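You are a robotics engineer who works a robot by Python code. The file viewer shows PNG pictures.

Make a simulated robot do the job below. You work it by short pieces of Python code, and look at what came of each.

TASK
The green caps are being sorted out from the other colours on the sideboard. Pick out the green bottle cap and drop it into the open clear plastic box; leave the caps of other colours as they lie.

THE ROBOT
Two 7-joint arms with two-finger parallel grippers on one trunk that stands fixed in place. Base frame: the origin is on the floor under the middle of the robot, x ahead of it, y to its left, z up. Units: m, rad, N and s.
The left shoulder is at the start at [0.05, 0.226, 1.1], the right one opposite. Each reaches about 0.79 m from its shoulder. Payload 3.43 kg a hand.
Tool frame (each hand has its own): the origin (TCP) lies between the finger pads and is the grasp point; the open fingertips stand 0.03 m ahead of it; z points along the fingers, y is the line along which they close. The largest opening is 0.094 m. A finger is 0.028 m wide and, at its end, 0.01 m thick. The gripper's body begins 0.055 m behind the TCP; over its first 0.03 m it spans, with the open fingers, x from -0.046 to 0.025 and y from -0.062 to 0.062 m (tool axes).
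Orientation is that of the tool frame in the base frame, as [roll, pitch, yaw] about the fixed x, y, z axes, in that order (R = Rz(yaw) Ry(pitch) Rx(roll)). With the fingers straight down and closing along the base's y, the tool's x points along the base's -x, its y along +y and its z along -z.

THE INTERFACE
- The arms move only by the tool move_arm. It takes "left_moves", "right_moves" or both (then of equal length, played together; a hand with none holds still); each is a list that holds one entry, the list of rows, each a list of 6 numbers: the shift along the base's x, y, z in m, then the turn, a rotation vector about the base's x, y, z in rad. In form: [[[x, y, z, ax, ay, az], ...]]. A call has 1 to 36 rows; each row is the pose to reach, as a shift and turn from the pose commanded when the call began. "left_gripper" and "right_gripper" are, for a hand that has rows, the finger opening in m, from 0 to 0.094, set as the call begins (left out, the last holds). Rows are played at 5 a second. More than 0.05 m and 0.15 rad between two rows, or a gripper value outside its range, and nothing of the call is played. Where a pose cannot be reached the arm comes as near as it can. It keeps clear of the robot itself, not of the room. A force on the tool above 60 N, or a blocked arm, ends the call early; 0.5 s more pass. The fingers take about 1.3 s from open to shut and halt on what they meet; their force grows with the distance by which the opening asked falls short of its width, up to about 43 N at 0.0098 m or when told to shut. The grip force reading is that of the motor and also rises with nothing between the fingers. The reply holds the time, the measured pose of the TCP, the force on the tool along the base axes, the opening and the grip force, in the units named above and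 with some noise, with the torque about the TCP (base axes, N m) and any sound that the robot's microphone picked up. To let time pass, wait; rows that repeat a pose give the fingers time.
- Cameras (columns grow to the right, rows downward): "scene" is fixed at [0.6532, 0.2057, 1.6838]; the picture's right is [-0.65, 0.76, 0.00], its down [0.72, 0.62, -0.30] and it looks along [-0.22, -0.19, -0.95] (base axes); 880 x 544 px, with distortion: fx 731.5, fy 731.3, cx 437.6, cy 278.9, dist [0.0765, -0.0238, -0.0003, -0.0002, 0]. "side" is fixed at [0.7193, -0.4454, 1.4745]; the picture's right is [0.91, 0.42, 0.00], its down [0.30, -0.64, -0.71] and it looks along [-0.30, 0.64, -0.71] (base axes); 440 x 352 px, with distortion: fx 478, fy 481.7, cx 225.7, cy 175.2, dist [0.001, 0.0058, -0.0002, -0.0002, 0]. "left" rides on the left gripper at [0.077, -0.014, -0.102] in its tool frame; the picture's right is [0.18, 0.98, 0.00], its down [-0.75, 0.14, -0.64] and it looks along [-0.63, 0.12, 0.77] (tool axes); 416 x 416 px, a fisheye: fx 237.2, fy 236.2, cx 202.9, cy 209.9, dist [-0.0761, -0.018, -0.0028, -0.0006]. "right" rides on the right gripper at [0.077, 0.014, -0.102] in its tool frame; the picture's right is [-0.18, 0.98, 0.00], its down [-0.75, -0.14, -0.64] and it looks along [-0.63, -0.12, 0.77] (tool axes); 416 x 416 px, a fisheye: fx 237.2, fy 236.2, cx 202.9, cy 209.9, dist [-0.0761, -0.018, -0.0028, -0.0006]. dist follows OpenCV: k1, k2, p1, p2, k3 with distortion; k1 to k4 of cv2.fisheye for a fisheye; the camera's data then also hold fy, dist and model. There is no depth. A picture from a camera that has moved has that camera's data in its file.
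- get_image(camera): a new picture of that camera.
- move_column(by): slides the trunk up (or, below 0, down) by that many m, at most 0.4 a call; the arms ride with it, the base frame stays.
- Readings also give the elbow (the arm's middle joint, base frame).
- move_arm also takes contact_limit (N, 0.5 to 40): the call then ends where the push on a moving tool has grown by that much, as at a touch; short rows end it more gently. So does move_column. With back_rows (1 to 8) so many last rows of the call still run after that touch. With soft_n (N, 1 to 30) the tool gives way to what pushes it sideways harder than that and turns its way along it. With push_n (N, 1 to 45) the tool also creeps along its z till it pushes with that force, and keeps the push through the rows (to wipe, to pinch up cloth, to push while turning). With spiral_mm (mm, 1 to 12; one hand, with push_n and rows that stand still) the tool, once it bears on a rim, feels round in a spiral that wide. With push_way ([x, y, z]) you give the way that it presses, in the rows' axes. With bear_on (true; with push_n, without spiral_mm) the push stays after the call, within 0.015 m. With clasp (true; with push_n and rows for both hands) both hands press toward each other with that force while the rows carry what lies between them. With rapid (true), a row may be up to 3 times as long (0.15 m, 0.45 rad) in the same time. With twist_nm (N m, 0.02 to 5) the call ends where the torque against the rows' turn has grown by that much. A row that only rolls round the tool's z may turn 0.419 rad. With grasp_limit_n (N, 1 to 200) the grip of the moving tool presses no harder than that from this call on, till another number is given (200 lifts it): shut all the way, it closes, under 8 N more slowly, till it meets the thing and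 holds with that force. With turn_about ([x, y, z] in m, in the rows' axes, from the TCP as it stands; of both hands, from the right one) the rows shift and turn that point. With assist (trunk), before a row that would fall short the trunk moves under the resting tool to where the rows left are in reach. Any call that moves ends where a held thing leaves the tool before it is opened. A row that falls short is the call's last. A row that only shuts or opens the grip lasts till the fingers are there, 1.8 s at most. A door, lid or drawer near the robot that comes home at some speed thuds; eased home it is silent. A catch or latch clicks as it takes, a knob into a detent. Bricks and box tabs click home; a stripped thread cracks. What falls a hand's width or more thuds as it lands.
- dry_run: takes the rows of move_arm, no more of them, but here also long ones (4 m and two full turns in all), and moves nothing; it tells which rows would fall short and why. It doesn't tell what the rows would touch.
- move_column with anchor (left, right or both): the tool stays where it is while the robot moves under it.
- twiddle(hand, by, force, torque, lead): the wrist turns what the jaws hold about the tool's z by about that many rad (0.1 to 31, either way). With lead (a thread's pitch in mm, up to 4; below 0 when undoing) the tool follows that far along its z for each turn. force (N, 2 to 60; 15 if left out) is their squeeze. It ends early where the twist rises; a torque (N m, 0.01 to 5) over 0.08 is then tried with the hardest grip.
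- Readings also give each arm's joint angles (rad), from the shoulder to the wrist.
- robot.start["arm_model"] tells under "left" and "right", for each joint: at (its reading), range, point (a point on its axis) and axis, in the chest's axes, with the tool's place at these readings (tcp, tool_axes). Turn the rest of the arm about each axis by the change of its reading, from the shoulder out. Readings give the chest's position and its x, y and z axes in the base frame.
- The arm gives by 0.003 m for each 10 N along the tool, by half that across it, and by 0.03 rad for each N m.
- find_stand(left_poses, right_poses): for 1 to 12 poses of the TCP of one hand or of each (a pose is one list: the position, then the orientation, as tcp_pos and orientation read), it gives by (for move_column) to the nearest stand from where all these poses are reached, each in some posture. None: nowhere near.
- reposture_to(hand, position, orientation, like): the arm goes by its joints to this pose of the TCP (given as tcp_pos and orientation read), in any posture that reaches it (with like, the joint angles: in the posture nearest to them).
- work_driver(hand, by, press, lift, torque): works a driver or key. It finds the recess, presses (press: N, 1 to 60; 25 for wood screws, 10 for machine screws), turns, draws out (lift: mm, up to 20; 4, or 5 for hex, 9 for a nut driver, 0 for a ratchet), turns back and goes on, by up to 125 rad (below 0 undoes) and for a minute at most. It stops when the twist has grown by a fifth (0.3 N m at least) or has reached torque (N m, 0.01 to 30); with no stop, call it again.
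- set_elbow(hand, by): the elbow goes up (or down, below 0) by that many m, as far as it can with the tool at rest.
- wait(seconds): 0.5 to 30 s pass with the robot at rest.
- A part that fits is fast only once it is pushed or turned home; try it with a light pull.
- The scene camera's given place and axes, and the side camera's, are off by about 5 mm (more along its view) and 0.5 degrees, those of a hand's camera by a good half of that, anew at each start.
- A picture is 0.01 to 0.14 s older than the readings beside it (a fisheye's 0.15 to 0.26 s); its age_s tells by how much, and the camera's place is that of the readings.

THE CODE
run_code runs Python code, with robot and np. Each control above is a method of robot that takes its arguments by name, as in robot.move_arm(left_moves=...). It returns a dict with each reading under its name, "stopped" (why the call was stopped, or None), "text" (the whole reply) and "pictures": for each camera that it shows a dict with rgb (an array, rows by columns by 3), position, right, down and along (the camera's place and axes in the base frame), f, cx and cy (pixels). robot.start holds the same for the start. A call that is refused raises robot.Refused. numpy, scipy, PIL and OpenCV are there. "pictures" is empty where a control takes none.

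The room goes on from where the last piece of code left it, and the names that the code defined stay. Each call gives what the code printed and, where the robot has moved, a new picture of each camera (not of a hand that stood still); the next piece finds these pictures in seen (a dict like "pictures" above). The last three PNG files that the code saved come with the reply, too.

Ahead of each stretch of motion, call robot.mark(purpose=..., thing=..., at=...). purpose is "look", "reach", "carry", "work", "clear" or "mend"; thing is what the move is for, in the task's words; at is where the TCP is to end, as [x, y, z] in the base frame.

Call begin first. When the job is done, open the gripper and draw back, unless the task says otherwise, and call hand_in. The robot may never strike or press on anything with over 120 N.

Request:
begin()

```text
The code runs in /workdir/runs/start0.
clock: 0.0
left_tcp_pos: [0.381, 0.2257, 1.0531]
left_orientation: [-3.141, -0.001, -3.141]
left_contact_force: [0.2, -0.1, -1.1]
left_wrist_torque: [-0.01, 0.03, 0.03]
left_finger_gap: 0.094
left_finger_force: 0.0
left_joint angles: [1.854, 0.967, -1.421, 1.984, 1.883, -1.848, 1.075]
left_elbow: [0.2306, 0.4631, 1.1587]
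right_tcp_pos: [0.3892, -0.1285, 1.0518]
right_orientation: [-3.141, -0.001, -3.141]
right_contact_force: [-0.2, -0.1, -0.4]
right_wrist_torque: [-0.02, -0.02, 0.02]
right_finger_gap: 0.0942
right_finger_force: 0.1
right_joint angles: [1.984, 0.67, -1.595, 1.901, -1.187, 1.684, -1.892]
right_elbow: [0.2809, -0.3988, 1.1998]
trunk travel left (down, up): [-0.128, 0.139]
chest position: [-0.0002, -0.0004, 1.1005]
chest axes: [[1.0, 0.0002, 0.0], [-0.0002, 1.0, 0.0], [0.0, 0.0, 1.0]]
at 0 s; pictures: scene, right, left, side
```

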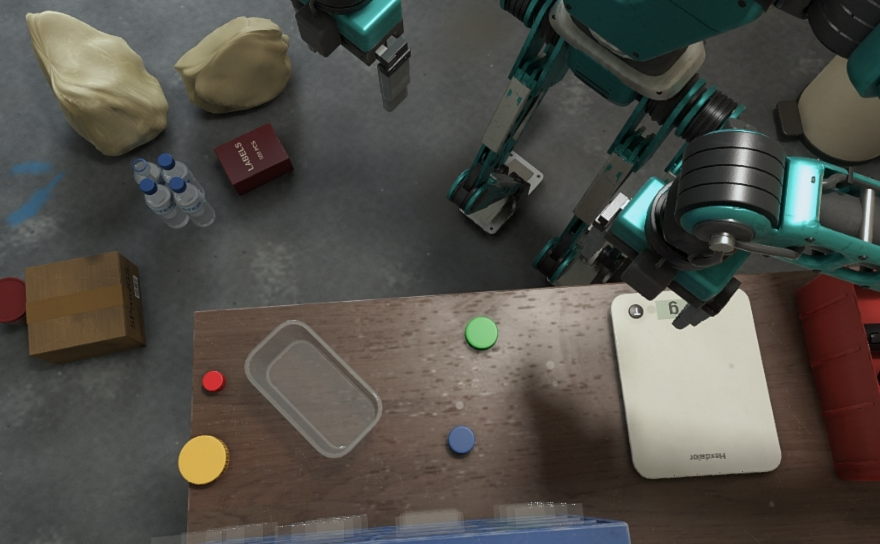

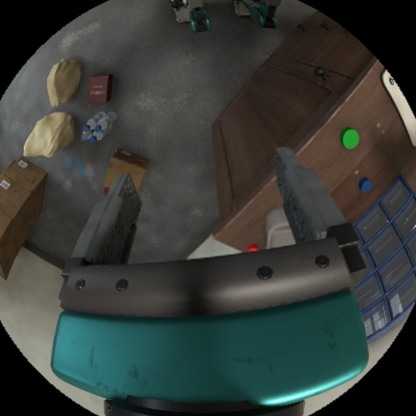

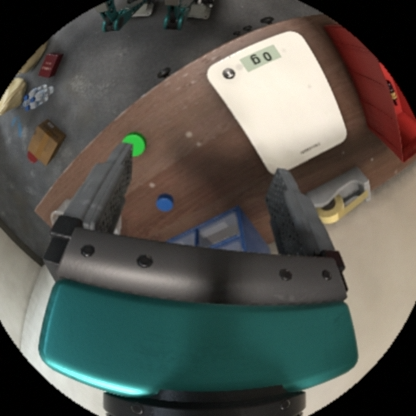

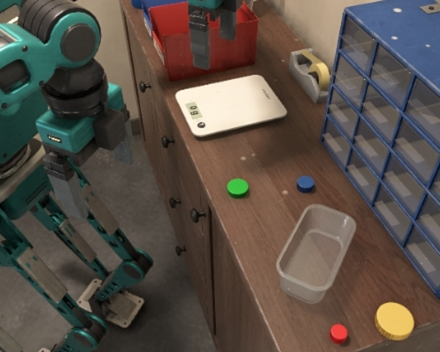

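```python
import cv2
from PIL import Image
P=robot.start['pictures']
for k,v in P.items():
    print(k,{a:b for a,b in v.items() if a!='rgb'})
print({k:v for k,v in robot.start.items() if k not in('pictures',)})
Image.fromarray(P['scene']['rgb']).crop((160,280,560,544)).resize((1600,1056),Image.BICUBIC).save('a.png')
Image.fromarray(P['side']['rgb']).crop((200,140,440,352)).resize((1200,1060),Image.BICUBIC).save('b.png')
Image.fromarray(np.hstack([P['left']['rgb'],P['right']['rgb']])).resize((1664,832),Image.BICUBIC).save('c.png')
```

```text
scene {'position': array([0.6532, 0.2057, 1.6838]), 'right': array([-0.6534,  0.757 ,  0.    ]), 'down': array([ 0.7229,  0.624 , -0.2966]), 'along': array([-0.2245, -0.1938, -0.955 ]), 'f': 731.5, 'cx': 437.6, 'cy': 278.9, 'fy': 731.3, 'dist': array([ 0.0765, -0.0238, -0.0003, -0.0002,  0.    ]), 'model': 'radial', 'age_s': 0.105}
right {'position': array([ 0.3119, -0.1146,  1.1527]), 'right': array([0.1845, 0.9829, 0.0013]), 'down': array([ 0.7546, -0.1425,  0.6405]), 'along': array([ 0.6297, -0.1171, -0.7679]), 'f': 237.2, 'cx': 202.9, 'cy': 209.9, 'fy': 236.2, 'dist': array([-0.0761, -0.018 , -0.0028, -0.0006]), 'model': 'fisheye', 'age_s': 0.182}
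left {'position': array([0.3026, 0.2119, 1.1558]), 'right': array([-1.844e-01,  9.829e-01, -6.000e-04]), 'down': array([0.7538, 0.1418, 0.6415]), 'along': array([ 0.6306,  0.1178, -0.7671]), 'f': 237.2, 'cx': 202.9, 'cy': 209.9, 'fy': 236.2, 'dist': array([-0.0761, -0.018 , -0.0028, -0.0006]), 'model': 'fisheye', 'age_s': 0.222}
side {'position': array([ 0.7193, -0.4454,  1.4745]), 'right': array([0.9059, 0.4235, 0.    ]), 'down': array([ 0.3   , -0.6418, -0.7058]), 'along': array([-0.2989,  0.6394, -0.7084]), 'f': 478.0, 'cx': 225.7, 'cy': 175.2, 'fy': 481.7, 'dist': array([ 0.001 ,  0.0058, -0.0002, -0.0002,  0.    ]), 'model': 'radial', 'age_s': 0.095}
{'stopped': None, 'text': 'clock: 0.0\nleft_tcp_pos: [0.381, 0.2257, 1.0531]\nleft_orientation: [-3.141, -0.001, -3.141]\nleft_contact_force: [0.2, -0.1, -1.1]\nleft_wrist_torque: [-0.01, 0.03, 0.03]\nleft_finger_gap: 0.094\nleft_finger_force: 0.0\nleft_joint angles: [1.854, 0.967, -1.421, 1.984, 1.883, -1.848, 1.075]\nleft_elbow: [0.2306, 0.4631, 1.1587]\nright_tcp_pos: [0.3892, -0.1285, 1.0518]\nright_orientation: [-3.141, -0.001, -3.141]\nright_contact_force: [-0.2, -0.1, -0.4]\nright_wrist_torque: [-0.02, -0.02, 0.02]\nright_finger_gap: 0.0942\nright_finger_force: 0.1\nright_joint angles: [1.984, 0.67, -1.595, 1.901, -1.187, 1.684, -1.892]\nright_elbow: [0.2809, -0.3988, 1.1998]\ntrunk travel left (down, up): [-0.128, 0.139]\nchest position: [-0.0002, -0.0004, 1.1005]\nchest axes: [[1.0, 0.0002, 0.0], [-0.0002, 1.0, 0.0], [0.0, 0.0, 1.0]]', 'clock': 0.0, 'left_tcp_pos': [0.381, 0.2257, 1.0531], 'left_orientation': [-3.141, -0.001, -3.141], 'left_contact_force': [0.2, -0.1, -1.1], 'left_wrist_torque': [-0.01, 0.03, 0.03], 'left_finger_gap': 0.094, 'left_finger_force': 0.0, 'left_joint angles': [1.854, 0.967, -1.421,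 1.984, 1.883, -1.848, 1.075], 'left_elbow': [0.2306, 0.4631, 1.1587], 'right_tcp_pos': [0.3892, -0.1285, 1.0518], 'right_orientation': [-3.141, -0.001, -3.141], 'right_contact_force': [-0.2, -0.1, -0.4], 'right_wrist_torque': [-0.02, -0.02, 0.02], 'right_finger_gap': 0.0942, 'right_finger_force': 0.1, 'right_joint angles': [1.984, 0.67, -1.595, 1.901, -1.187, 1.684, -1.892], 'right_elbow': [0.2809, -0.3988, 1.1998], 'trunk travel left (down, up)': [-0.128, 0.139], 'chest position': [-0.0002, -0.0004, 1.1005], 'chest axes': [[1.0, 0.0002, 0.0], [-0.0002, 1.0, 0.0], [0.0, 0.0, 1.0]], 'arm_model': {'left': {'at': [1.85354, 0.96639, -1.4207, 1.98514, 1.88321, -1.84813, 1.0753], 'range': [[-1.15192, 2.96706], [-0.40143, 2.56563], [-2.56563, 2.56563], [0.03491, 2.51327], [-2.86234, 2.86234], [-2.00713, 2.00713], [-3.00197, 3.00197]], 'point': [[0.05, 0.1612, 0.0], [0.05, 0.2256, 0.0], [0.0997, 0.3006, 0.0145], [0.2306, 0.4643, 0.0556], [0.2896, 0.3953, 0.0874], [0.381, 0.2263, 0.1425], [0.381, 0.2262, 0.0875]], 'axis': [[0.0, -1.0, 0.0], [-0.279, 0.0, 0.9603], [-0.5458, -0.8228, -0.1586], [0.3941, -0.085, -0.9151], [-0.4572, 0.8456, -0.2755], [-0.8798, -0.4754, 0.0011], [0.0001, 0.0021, 1.0]], 'slides': [False, False, False, False, False, False, False], 'tcp': [0.3809, 0.2259, -0.0475], 'tool_axes': [[-1.0, 0.0001, 0.0001], [0.0001, 1.0, -0.0021], [-0.0001, -0.0021, -1.0]]}, 'right': {'at': [1.98496, 0.67038, -1.59488, 1.90136, -1.18682, 1.68424, -1.89264], 'range': [[-1.15192, 2.96706], [-0.40143, 2.56563], [-2.56563, 2.56563], [0.03491, 2.51327], [-2.86234, 2.86234], [-2.00713, 2.00713], [-3.00197, 3.00197]], 'point': [[0.05, -0.1612, 0.0], [0.05, -0.2256, 0.0], [0.1154, -0.2822, 0.0287], [0.2795, -0.3987, 0.1004], [0.3264, -0.3167, 0.1185], [0.3892, -0.1282, 0.1411], [0.3892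, -0.1282, 0.0861]], 'axis': [[0.0, -1.0, 0.0], [0.4024, 0.0, -0.9155], [0.7174, -0.6213, 0.3153], [-0.3887, 0.0188, 0.9212], [0.3142, 0.9426, 0.1133], [-0.9487, 0.3162, 0.0], [0.0, 0.0, -1.0]], 'slides': [False, False, False, False, False, False, False], 'tcp': [0.3892, -0.1282, -0.0489], 'tool_axes': [[-1.0, -0.0002, 0.0], [-0.0002, 1.0, 0.0], [0.0, 0.0, -1.0]]}}}
at 0 s; pictures: a.png, b.png, c.png
```

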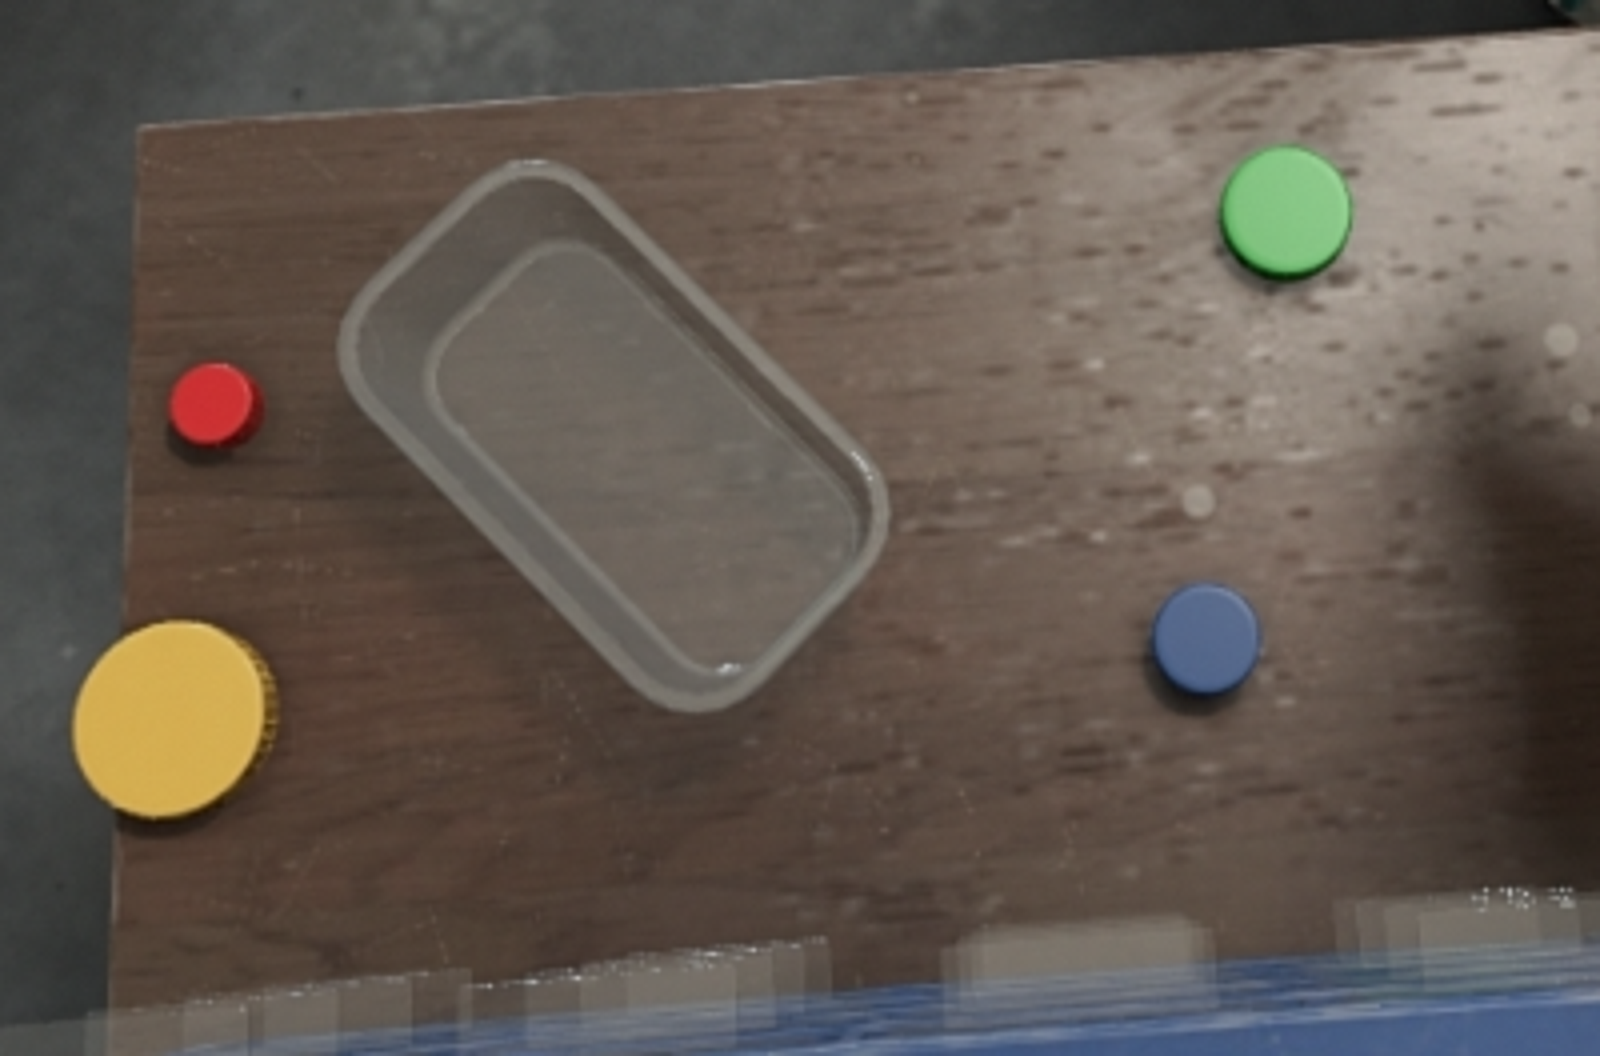

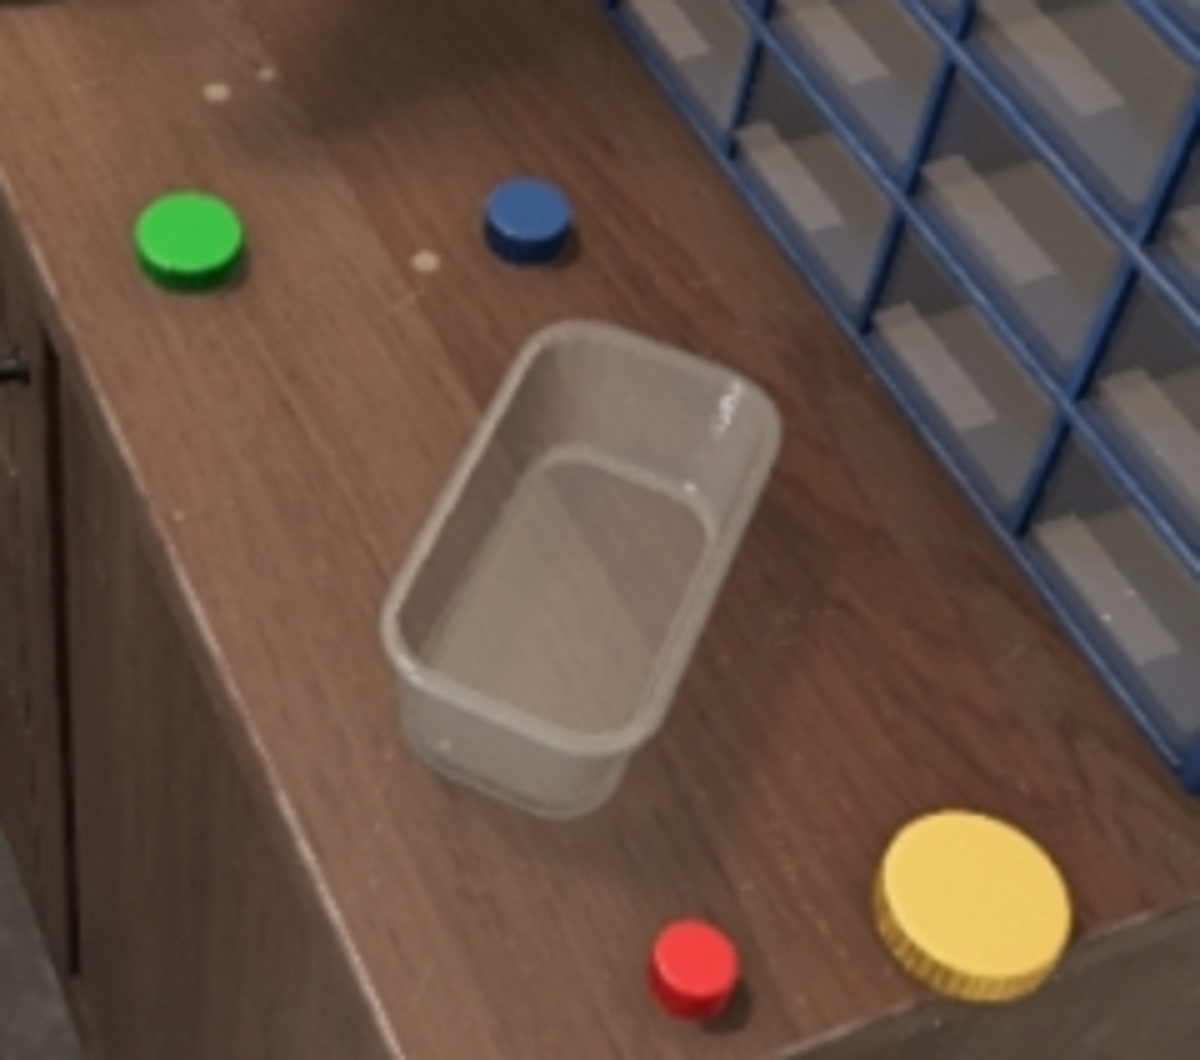

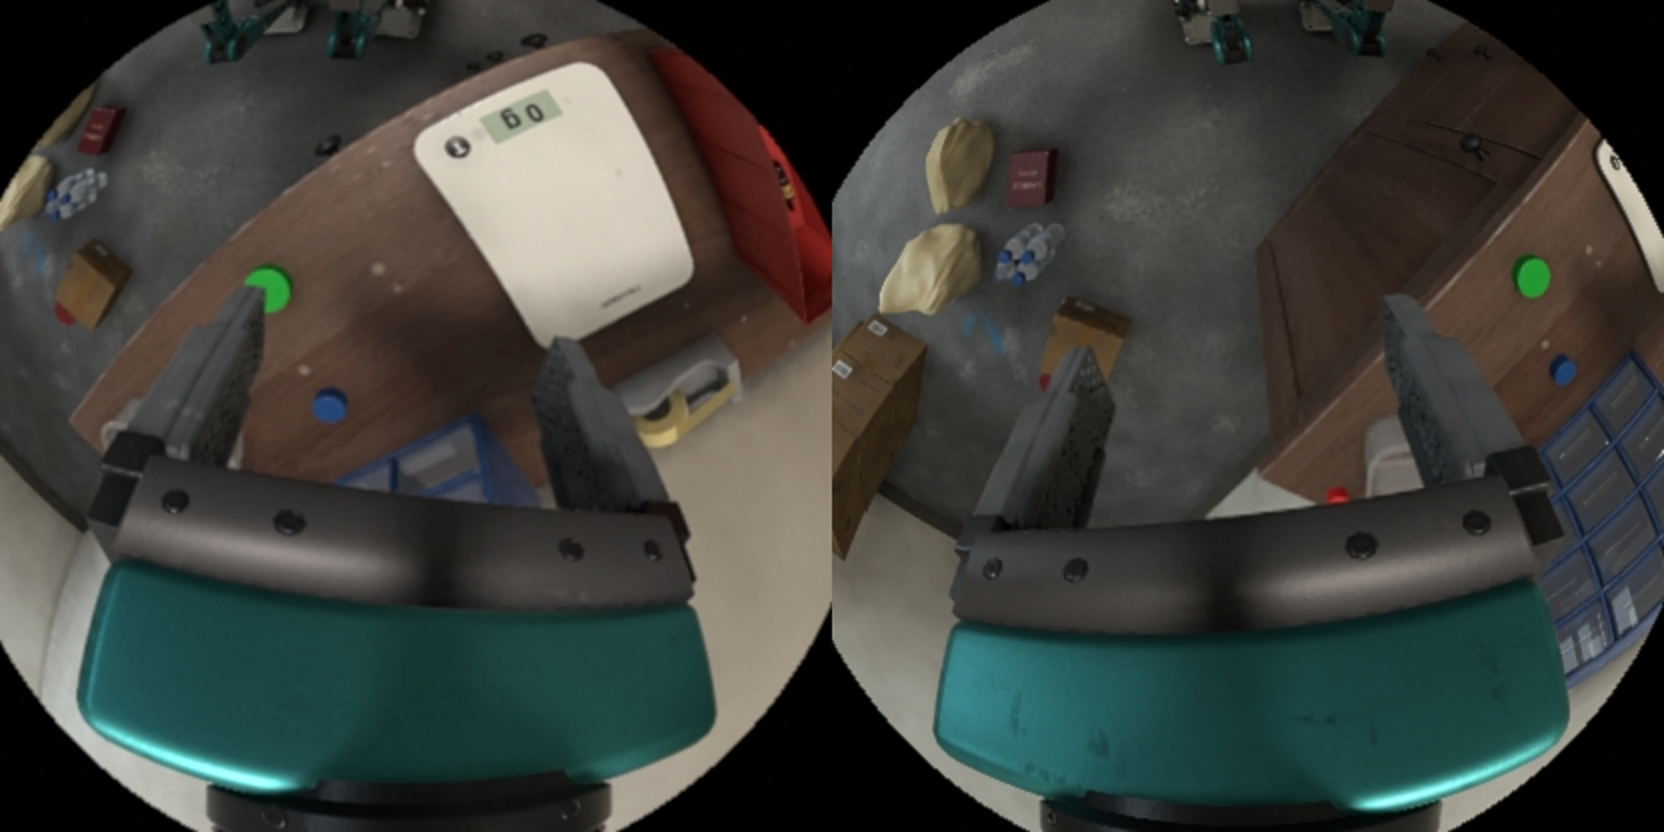

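```python
def K(c): return np.array([[c['f'],0,c['cx']],[0,c['fy'],c['cy']],[0,0,1.]])
def Rm(c): return np.array([c['right'],c['down'],c['along']]).T
def ray(c,uv):
    p=np.array(uv,float).reshape(1,1,2)
    if c['model']=='fisheye': n=cv2.fisheye.undistortPoints(p,K(c),np.array(c['dist'],float))
    else: n=cv2.undistortPoints(p,K(c),np.array(c['dist'],float))
    d=Rm(c)@np.array([n[0,0,0],n[0,0,1],1]); return np.array(c['position']),d/np.linalg.norm(d)
def proj(c,X):
    X=np.array(X,float).reshape(-1,3); Y=(X-c['position'])@Rm(c)
    if c['model']=='fisheye': u,_=cv2.fisheye.projectPoints(Y.reshape(-1,1,3),np.zeros(3),np.zeros(3),K(c),np.array(c['dist'],float))
    else: u,_=cv2.projectPoints(Y,np.zeros(3),np.zeros(3),K(c),np.array(c['dist'],float))
    return u.reshape(-1,2)
def tri(rs):
    A=np.zeros((3,3));b=np.zeros(3)
    for o,d in rs:
        M=np.eye(3)-np.outer(d,d);A+=M;b+=M@o
    x=np.linalg.solve(A,b)
    return x.round(4),[round(float(np.linalg.norm(np.cross(x-o,d))),4) for o,d in rs]
def onz(r,z): o,d=r; return o+d*(z-o[2])/d[2]
sc=lambda X,Y: ray(P['scene'],(160+X/4-.5,280+Y/4-.5))
sd=lambda X,Y: ray(P['side'],(200+X/5-.5,140+Y/5-.5))
lf=lambda X,Y: ray(P['left'],(X/2-.5,Y/2-.5))
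rt=lambda X,Y: ray(P['right'],((X-832)/2-.5,Y/2-.5))
print('green',tri([sc(1286,210),sd(189,233)]),tri([sc(1286,210),sd(189,233),lf(266,290),rt(1534,276)]))
print('blue',tri([sc(1207,638),sd(528,211)]),tri([sc(1207,638),sd(528,211),lf(329,408),rt(1565,371)]))
print('red',tri([sc(211,404),sd(695,959)]))
print('yellow',tri([sc(170,718),sd(976,893)]))
print('spot',tri([sc(1198,500),sd(425,261)]),tri([sc(1198,500),sd(425,261),lf(304,370),rt(1545,344)]))
print('spot2',tri([sc(1561,340),sd(216,92)]),tri([sc(1561,340),sd(216,92),lf(378,268),rt(1589,250)]))
print('spot3',tri([sc(1580,414),sd(267,74)]))
```

```text
green (array([0.475 , 0.1164, 0.834 ]), [0.0052, 0.0052]) (array([0.4698, 0.1229, 0.8197]), [0.0093, 0.0076, 0.0061, 0.001])
blue (array([0.5854, 0.1786, 0.8353]), [0.0053, 0.0053]) (array([0.5818, 0.1862, 0.8204]), [0.0091, 0.0084, 0.0062, 0.0009])
red (array([ 0.7223, -0.0831,  0.8347]), [0.0053, 0.0053])
yellow (array([ 0.7907, -0.0283,  0.834 ]), [0.0055, 0.0055])
spot (array([0.556 , 0.1509, 0.8219]), [0.0054, 0.0054]) (array([0.5524, 0.158 , 0.8075]), [0.0093, 0.0077, 0.0067, 0.001])
spot2 (array([0.4492, 0.202 , 0.8222]), [0.0049, 0.0049]) (array([0.4436, 0.2093, 0.8087]), [0.0086, 0.0074, 0.0067, 0.0014])
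spot3 (array([0.4634, 0.2197, 0.8228]), [0.0053, 0.0053])
at 0 s; pictures: none, as the robot has not moved
```

```python
def avg(cam,n=6):
    ims=[]
    for i in range(n):
        r=robot.get_image(camera=cam); c=r['pictures'][cam]; ims.append(c['rgb'].astype(float))
    c=dict(c); c['rgb']=np.mean(ims,0).astype(np.uint8); return c
Q={k:avg(k,4) for k in P}
for k in Q: print(k,Q[k]['position'],Q[k]['along'])
g=lambda a:(255*(a/255.)**0.7).astype(np.uint8)
Image.fromarray(g(Q['scene']['rgb'])).resize((1760,1088),Image.BICUBIC).save('a.png')
Image.fromarray(g(Q['side']['rgb'])).resize((1320,1056),Image.BICUBIC).save('b.png')
Image.fromarray(g(np.vstack([Q['left']['rgb'][:270],Q['right']['rgb'][:270]]))).resize((1248,1620),Image.BICUBIC).save('c.png')
```

```text
scene [0.6532 0.2057 1.6838] [-0.2245 -0.1938 -0.955 ]
right [ 0.3119 -0.1146  1.1527] [ 0.6297 -0.1171 -0.7679]
left [0.3026 0.2119 1.1558] [ 0.6306  0.1178 -0.7671]
side [ 0.7193 -0.4454  1.4745] [-0.2989  0.6394 -0.7084]
at 0 s; pictures: a.png, b.png, c.png
```

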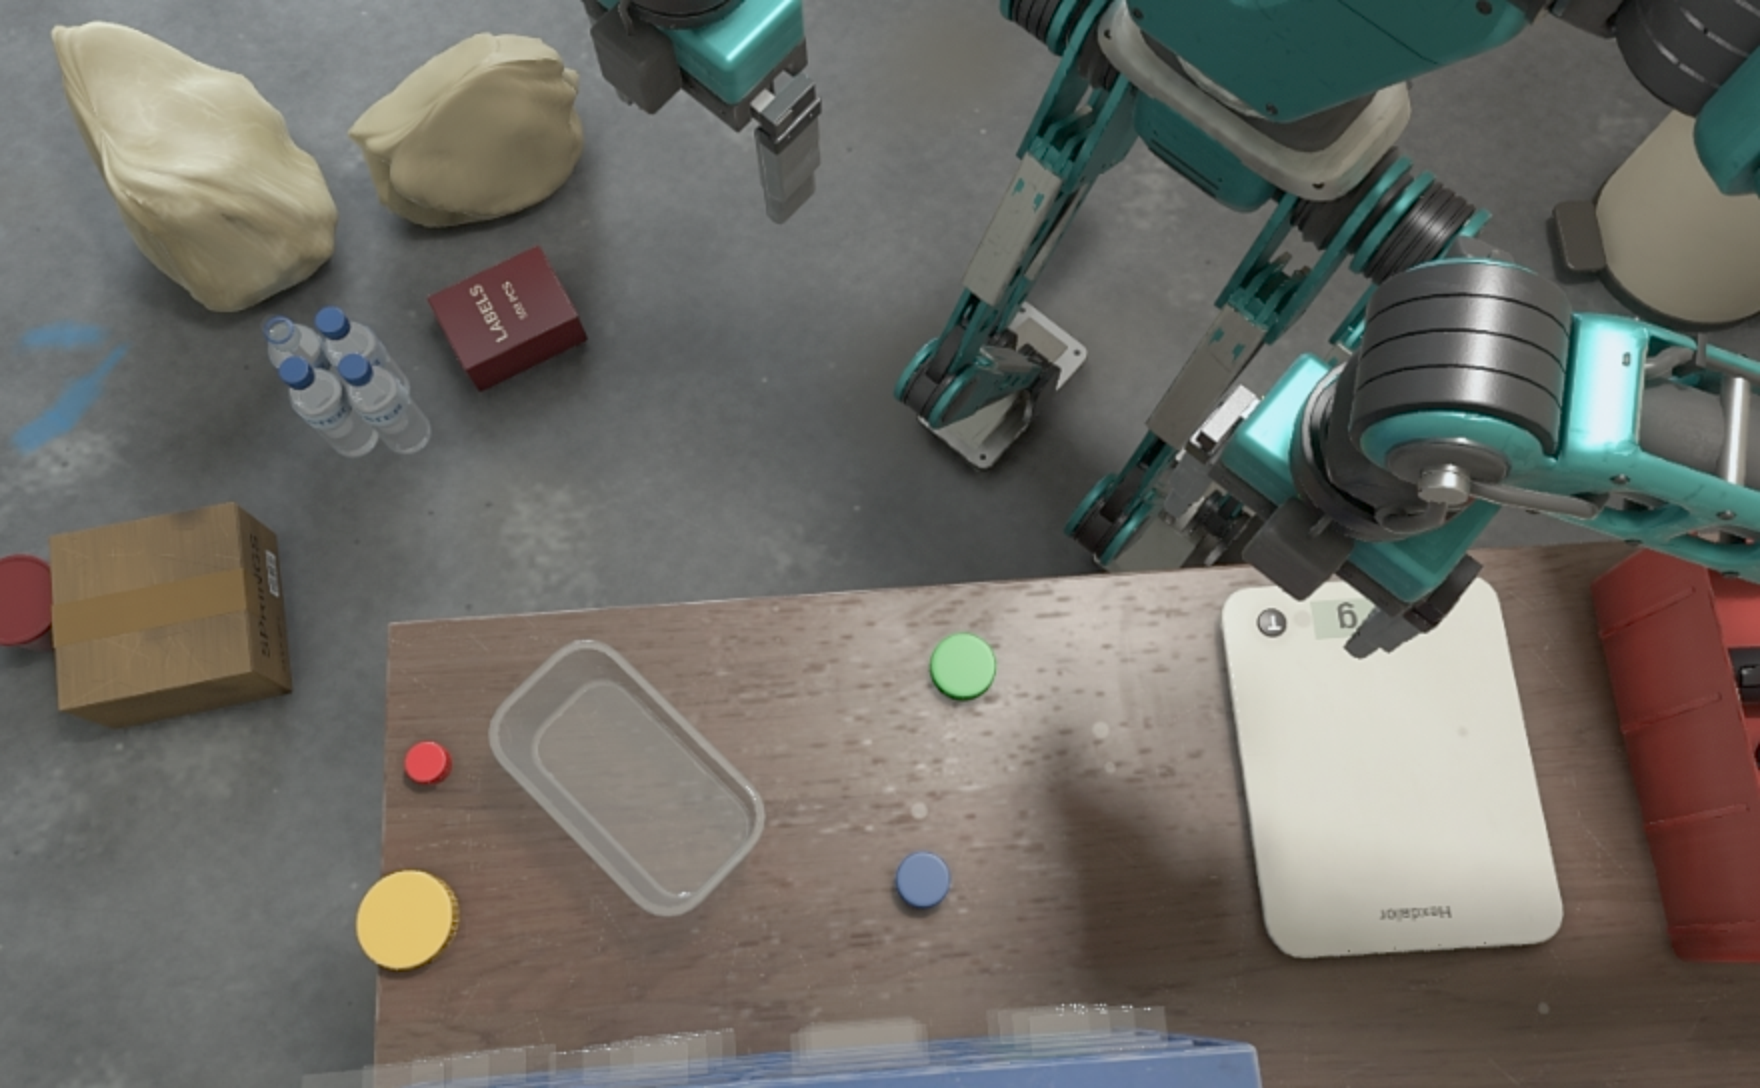

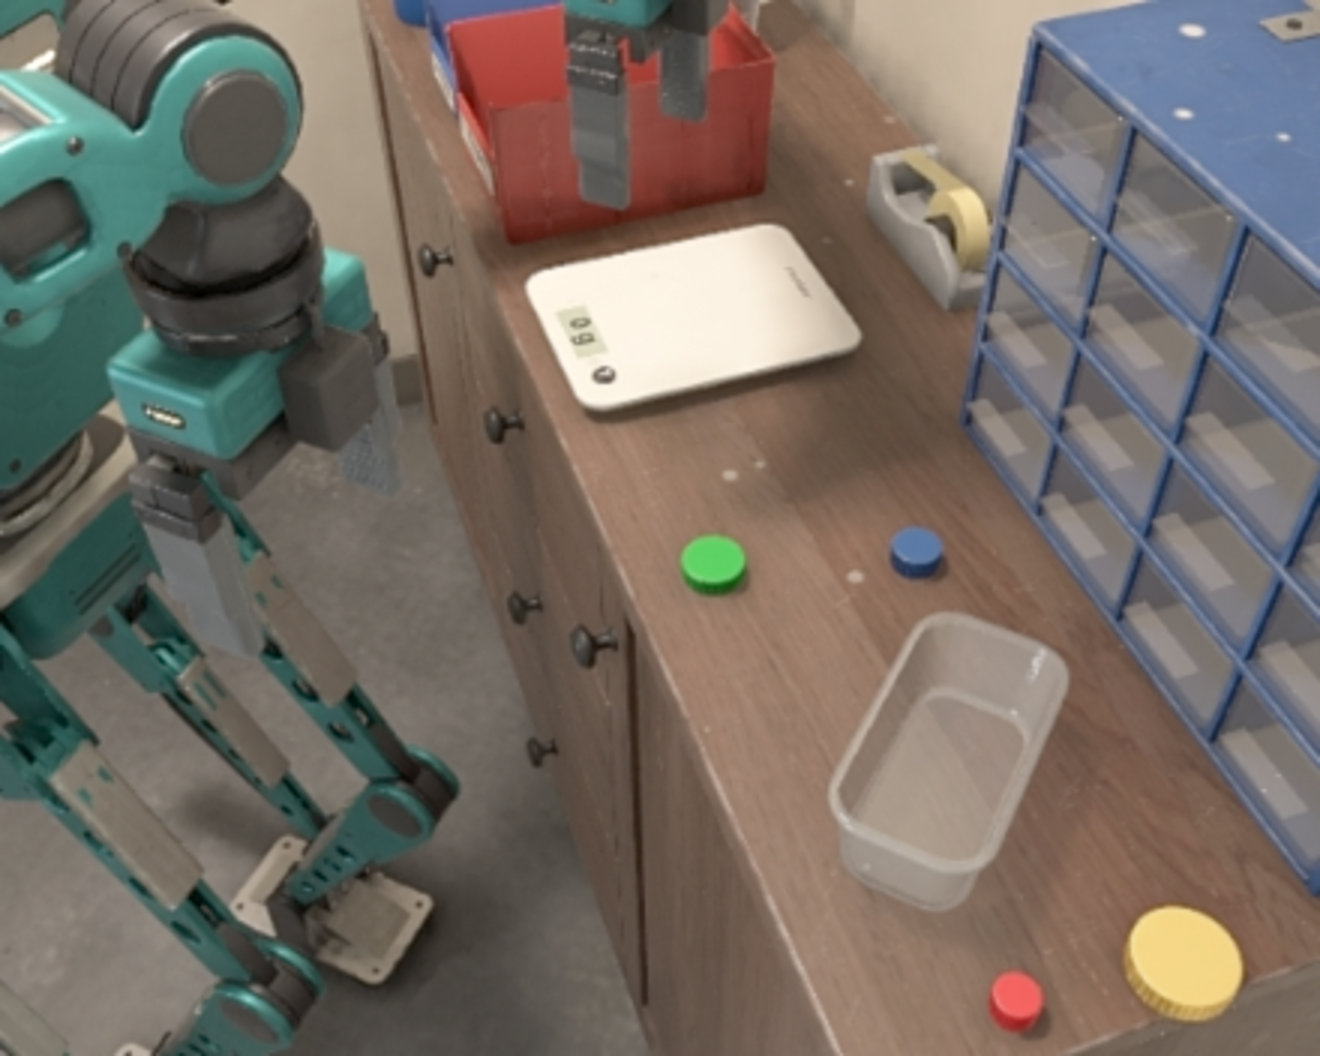

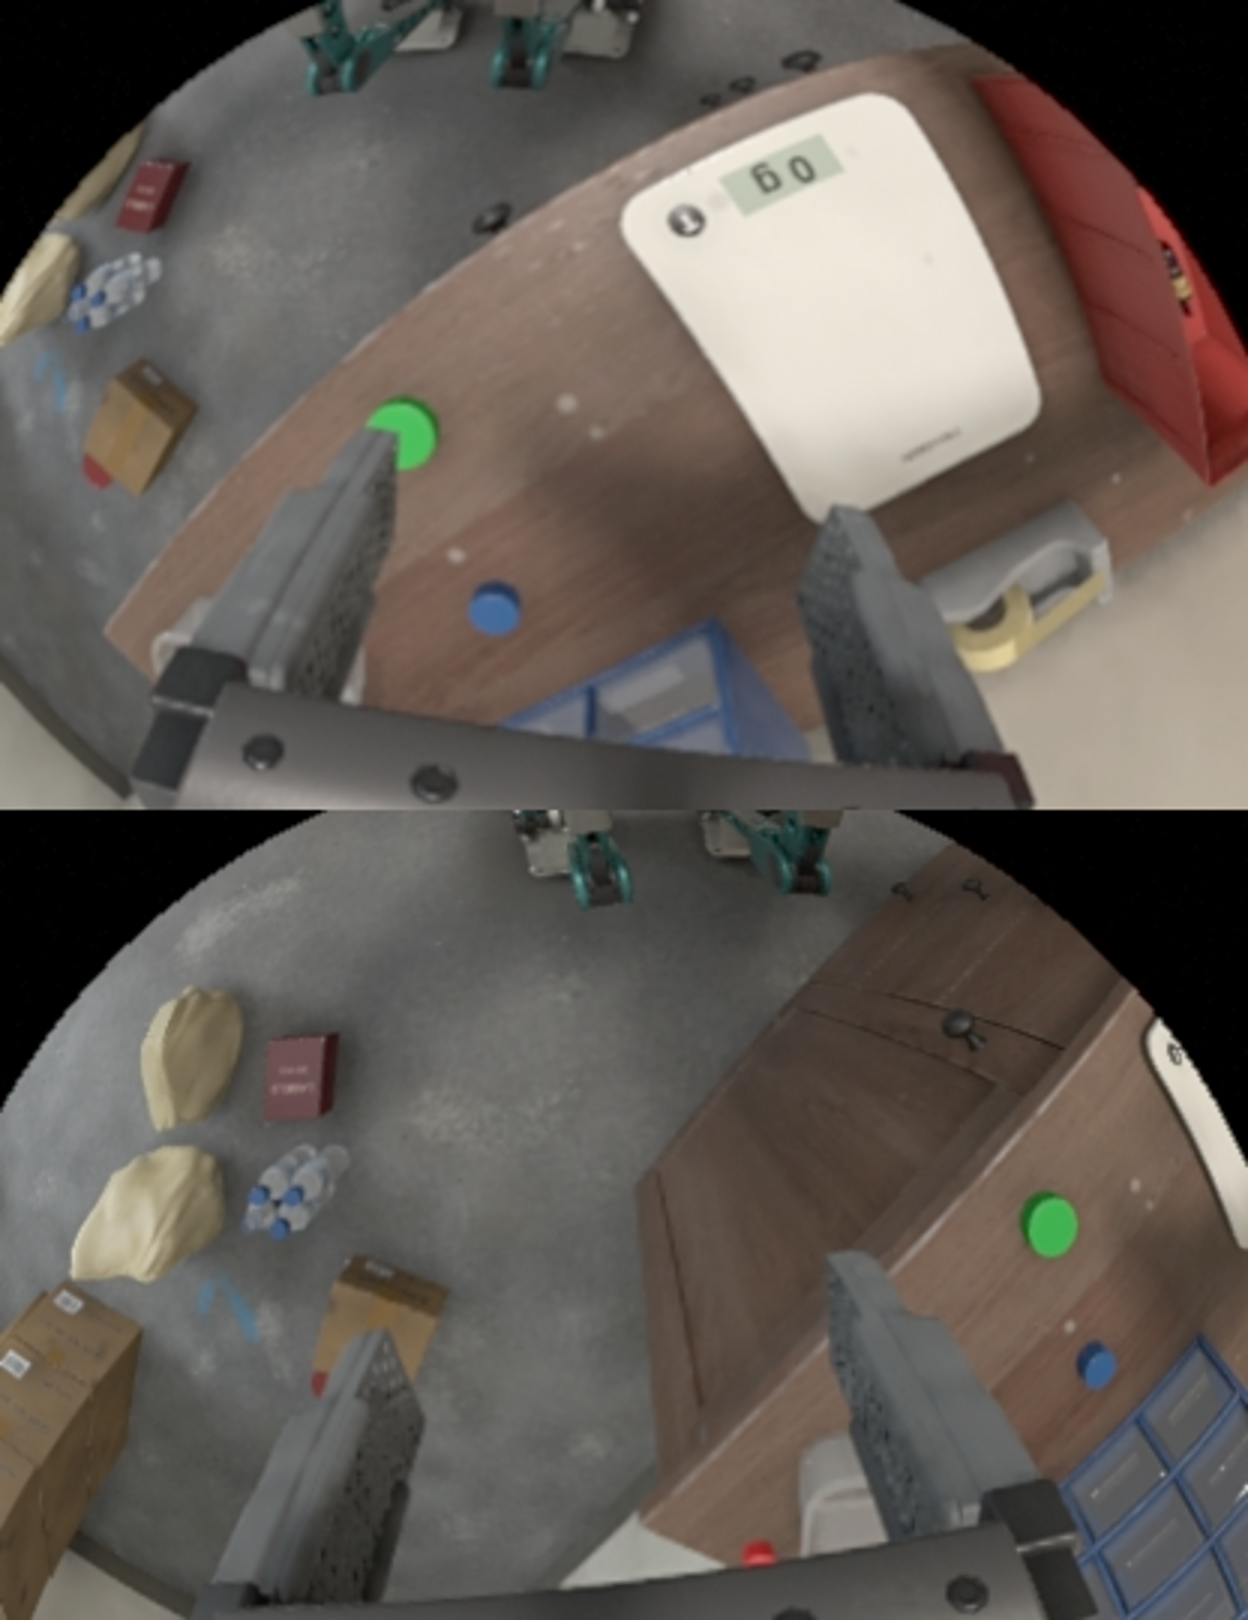

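```python
from scipy.optimize import least_squares
from scipy.spatial.transform import Rotation as Rot
S2=lambda X,Y:('scene',(X/2-.5,Y/2-.5)); S4=lambda X,Y:('scene',(160+X/4-.5,280+Y/4-.5))
D3=lambda X,Y:('side',(X/3-.5,Y/3-.5)); D5=lambda X,Y:('side',(200+X/5-.5,140+Y/5-.5))
L3=lambda X,Y:('left',(X/3-.5,Y/3-.5)); R3=lambda X,Y:('right',(X/3-.5,(Y-810)/3-.5))
obs={
'green':[S4(1286,210),D5(189,233),L3(402,435),R3(1053,1226)],
'blue':[S4(1207,638),D5(528,211),L3(493,612),R3(1100,1367)],
'red':[S4(211,404),D5(695,959)],
'yellow':[S4(170,718),D5(976,893)],
't_spot':[S4(1198,500),D5(425,261),L3(456,555),R3(1070,1326)],
't_spot2':[S4(1561,340),D5(216,92),L3(567,403),R3(1135,1185)],
't_spot3':[S4(1580,414),D5(267,74),L3(597,432),R3(1150,1205)],
't_corner':[S4(138,127),L3(104,630),R3(640,1518)],
't_spot4':[S2(1543,1008),D3(827,240),L3(1030,458)],
'tare':[S2(1271,622),D3(603,374),L3(686,220),R3(1176,1054)],
'scspot':[S2(1462,732),D3(655,275),L3(928,259)],
'cabcorner':[D3(964,422),L3(716,620),R3(1201,1337)],
'b1':[S2(331,321),R3(259,1195)],
'b2':[S2(353,366),R3(293,1196)],
'b3':[S2(294,371),R3(280,1228)],
'lab1':[S2(541,247),R3(326,1036)],
'lab2':[S2(429,298),R3(265,1118)],
'card1':[S2(236,503),R3(342,1279),L3(120,379)],
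'f_card':[S2(292,690),R3(448,1291),L3(197,406)],
'knob':[D3(583,645),R3(958,1024),L3(490,218)],
}
cams={k:(Q[k],k) for k in Q}
def adj(c,p):
    c=dict(c); R=Rm(c); c['position']=np.array(c['position'])+R@p[:3]
    R2=R@Rot.from_rotvec(p[3:]).as_matrix(); c['right'],c['down'],c['along']=R2.T; return c
mounts=['scene','side','left','right']
def BA(obs,cams,known=[]):
    names=list(obs)
    X0=np.array([tri([ray(cams[c][0],uv) for c,uv in obs[n]])[0] for n in names])
    sig=np.array([[.004,.004,.007,.007,.007,.007]]*2+[[.002,.002,.004,.004,.004,.004]]*2)
    def un(x):
        p=x[:24].reshape(4,6); return p,x[24],x[25:].reshape(-1,3),{k:adj(c,p[mounts.index(m)]) for k,(c,m) in cams.items()}
    def f(x):
        p,zt,X,C=un(x); r=[(p/sig).ravel()]
        for n,Xi in zip(names,X):
            for c,uv in obs[n]: r.append((proj(C[c],Xi)[0]-uv)/0.5)
            if n.startswith('t_'): r.append([(Xi[2]-zt)/.0005])
            if n.startswith('f_'): r.append([(Xi[2])/.002])
        for Xk,(c,uv),s in known: r.append((proj(C[c],Xk)[0]-uv)/s)
        return np.concatenate(r)
    s=least_squares(f,np.r_[np.zeros(24),.81,X0.ravel()],loss='soft_l1',f_scale=2,x_scale=.01)
    p,zt,X,C=un(s.x); cov=np.linalg.inv(s.jac.T@s.jac); sd_=np.sqrt(np.diag(cov))
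    print(p.round(4),'table',zt,sd_[24],'cost',s.cost)
    for i,n in enumerate(names): print(n,X[i].round(4),sd_[25+3*i:28+3*i].round(4),[round(float(np.linalg.norm(proj(C[c],X[i])[0]-uv)),1) for c,uv in obs[n]])
    return p,zt,dict(zip(names,X)),C
p,zt,X,C=BA(obs,cams)
# overlay fingertips
def tips(pos,ori,gap):
    R=Rot.from_euler('xyz',ori).as_matrix()
    return np.array([pos+R@np.array([x,s*(gap/2+t),.03]) for s in(-1,1) for x in(-.014,.014) for t in(0,.01)])
st=robot.start
T=np.vstack([tips(np.array(st[h+'_tcp_pos']),st[h+'_orientation'],.094) for h in('left','right')])
def over(c,pts,box,s,col=(255,0,0)):
    im=np.array(Image.fromarray(g(c['rgb'])).crop(box).resize(((box[2]-box[0])*s,(box[3]-box[1])*s),Image.BICUBIC))
    for u in proj(c,pts):
        if np.all(np.abs(u)<5000): cv2.circle(im,(int((u[0]+.5-box[0])*s),int((u[1]+.5-box[1])*s)),2,col,-1)
    return im
Image.fromarray(over(C['scene'],T,(350,60,750,360),4)).save('a.png')
Image.fromarray(over(C['side'],T,(20,0,260,240),5)).save('b.png')
Image.fromarray(np.vstack([over(C['left'],T[:8],(60,120,360,240),5),over(C['right'],T[8:],(60,120,360,240),5)])).save('c.png')
```

```text
[[ 0.0015 -0.0004 -0.0051 -0.0165  0.0036  0.0009]
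 [-0.0018  0.0022  0.0002 -0.0069 -0.0015  0.002 ]
 [ 0.0006  0.0003  0.0019 -0.0017 -0.0026 -0.0018]
 [-0.0004  0.      0.001   0.0021 -0.0026 -0.0058]] table 0.7954743761148771 0.0026383456490715767 cost 93.77584286401142
green [0.4728 0.1266 0.8084] [0.0022 0.0018 0.0026] [0.2, 0.0, 0.4, 0.3]
blue [0.5864 0.1905 0.8099] [0.0024 0.002  0.0027] [0.1, 0.1, 0.4, 0.3]
red [ 0.7272 -0.0788  0.8113] [0.0028 0.002  0.0031] [0.0, 0.1]
yellow [ 0.7979 -0.0225  0.8108] [0.003  0.0021 0.0032] [0.1, 0.1]
t_spot [0.5565 0.1621 0.7957] [0.0024 0.0019 0.0026] [0.3, 0.1, 0.4, 0.3]
t_spot2 [0.4462 0.2148 0.7955] [0.0023 0.002  0.0027] [0.2, 0.2, 0.3, 0.1]
t_spot3 [0.4606 0.2334 0.7956] [0.0023 0.002  0.0027] [0.2, 0.1, 0.3, 0.1]
t_corner [ 0.6823 -0.1631  0.7951] [0.0028 0.0023 0.0027] [0.4, 0.4, 1.2]
t_spot4 [0.4068 0.5046 0.7954] [0.0026 0.0031 0.0027] [0.1, 0.2, 0.2]
tare [0.3303 0.2523 0.8159] [0.0022 0.0021 0.0029] [0.3, 0.2, 0.1, 0.4]
scspot [0.3106 0.3775 0.8137] [0.0024 0.0027 0.0033] [0.1, 0.2, 0.2]
cabcorner [0.5761 0.3322 0.7984] [0.0027 0.0026 0.003 ] [0.2, 0.2, 0.5]
b1 [ 0.5039 -0.7048  0.1991] [0.004  0.0094 0.0133] [0.2, 0.5]
b2 [ 0.5256 -0.6481  0.199 ] [0.004  0.0084 0.0124] [0.1, 0.2]
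b3 [ 0.5709 -0.6929  0.1961] [0.0041 0.0086 0.0122] [0.1, 0.1]
lab1 [ 0.2553 -0.6671  0.0637] [0.0071 0.0168 0.0287] [0.5, 17.1]
lab2 [ 0.3946 -0.7159  0.0755] [0.0046 0.0124 0.0195] [0.3, 1.1]
card1 [ 0.7184 -0.6703  0.1162] [0.0048 0.0074 0.0101] [0.7, 1.4, 1.9]
f_card [ 8.361e-01 -5.202e-01  3.000e-04] [0.0046 0.0045 0.002 ] [0.4, 0.9, 1.0]
knob [0.3639 0.1378 0.6565] [0.0025 0.0021 0.0036] [0.5, 0.5, 0.2]
at 0 s; pictures: a.png, b.png, c.png
```

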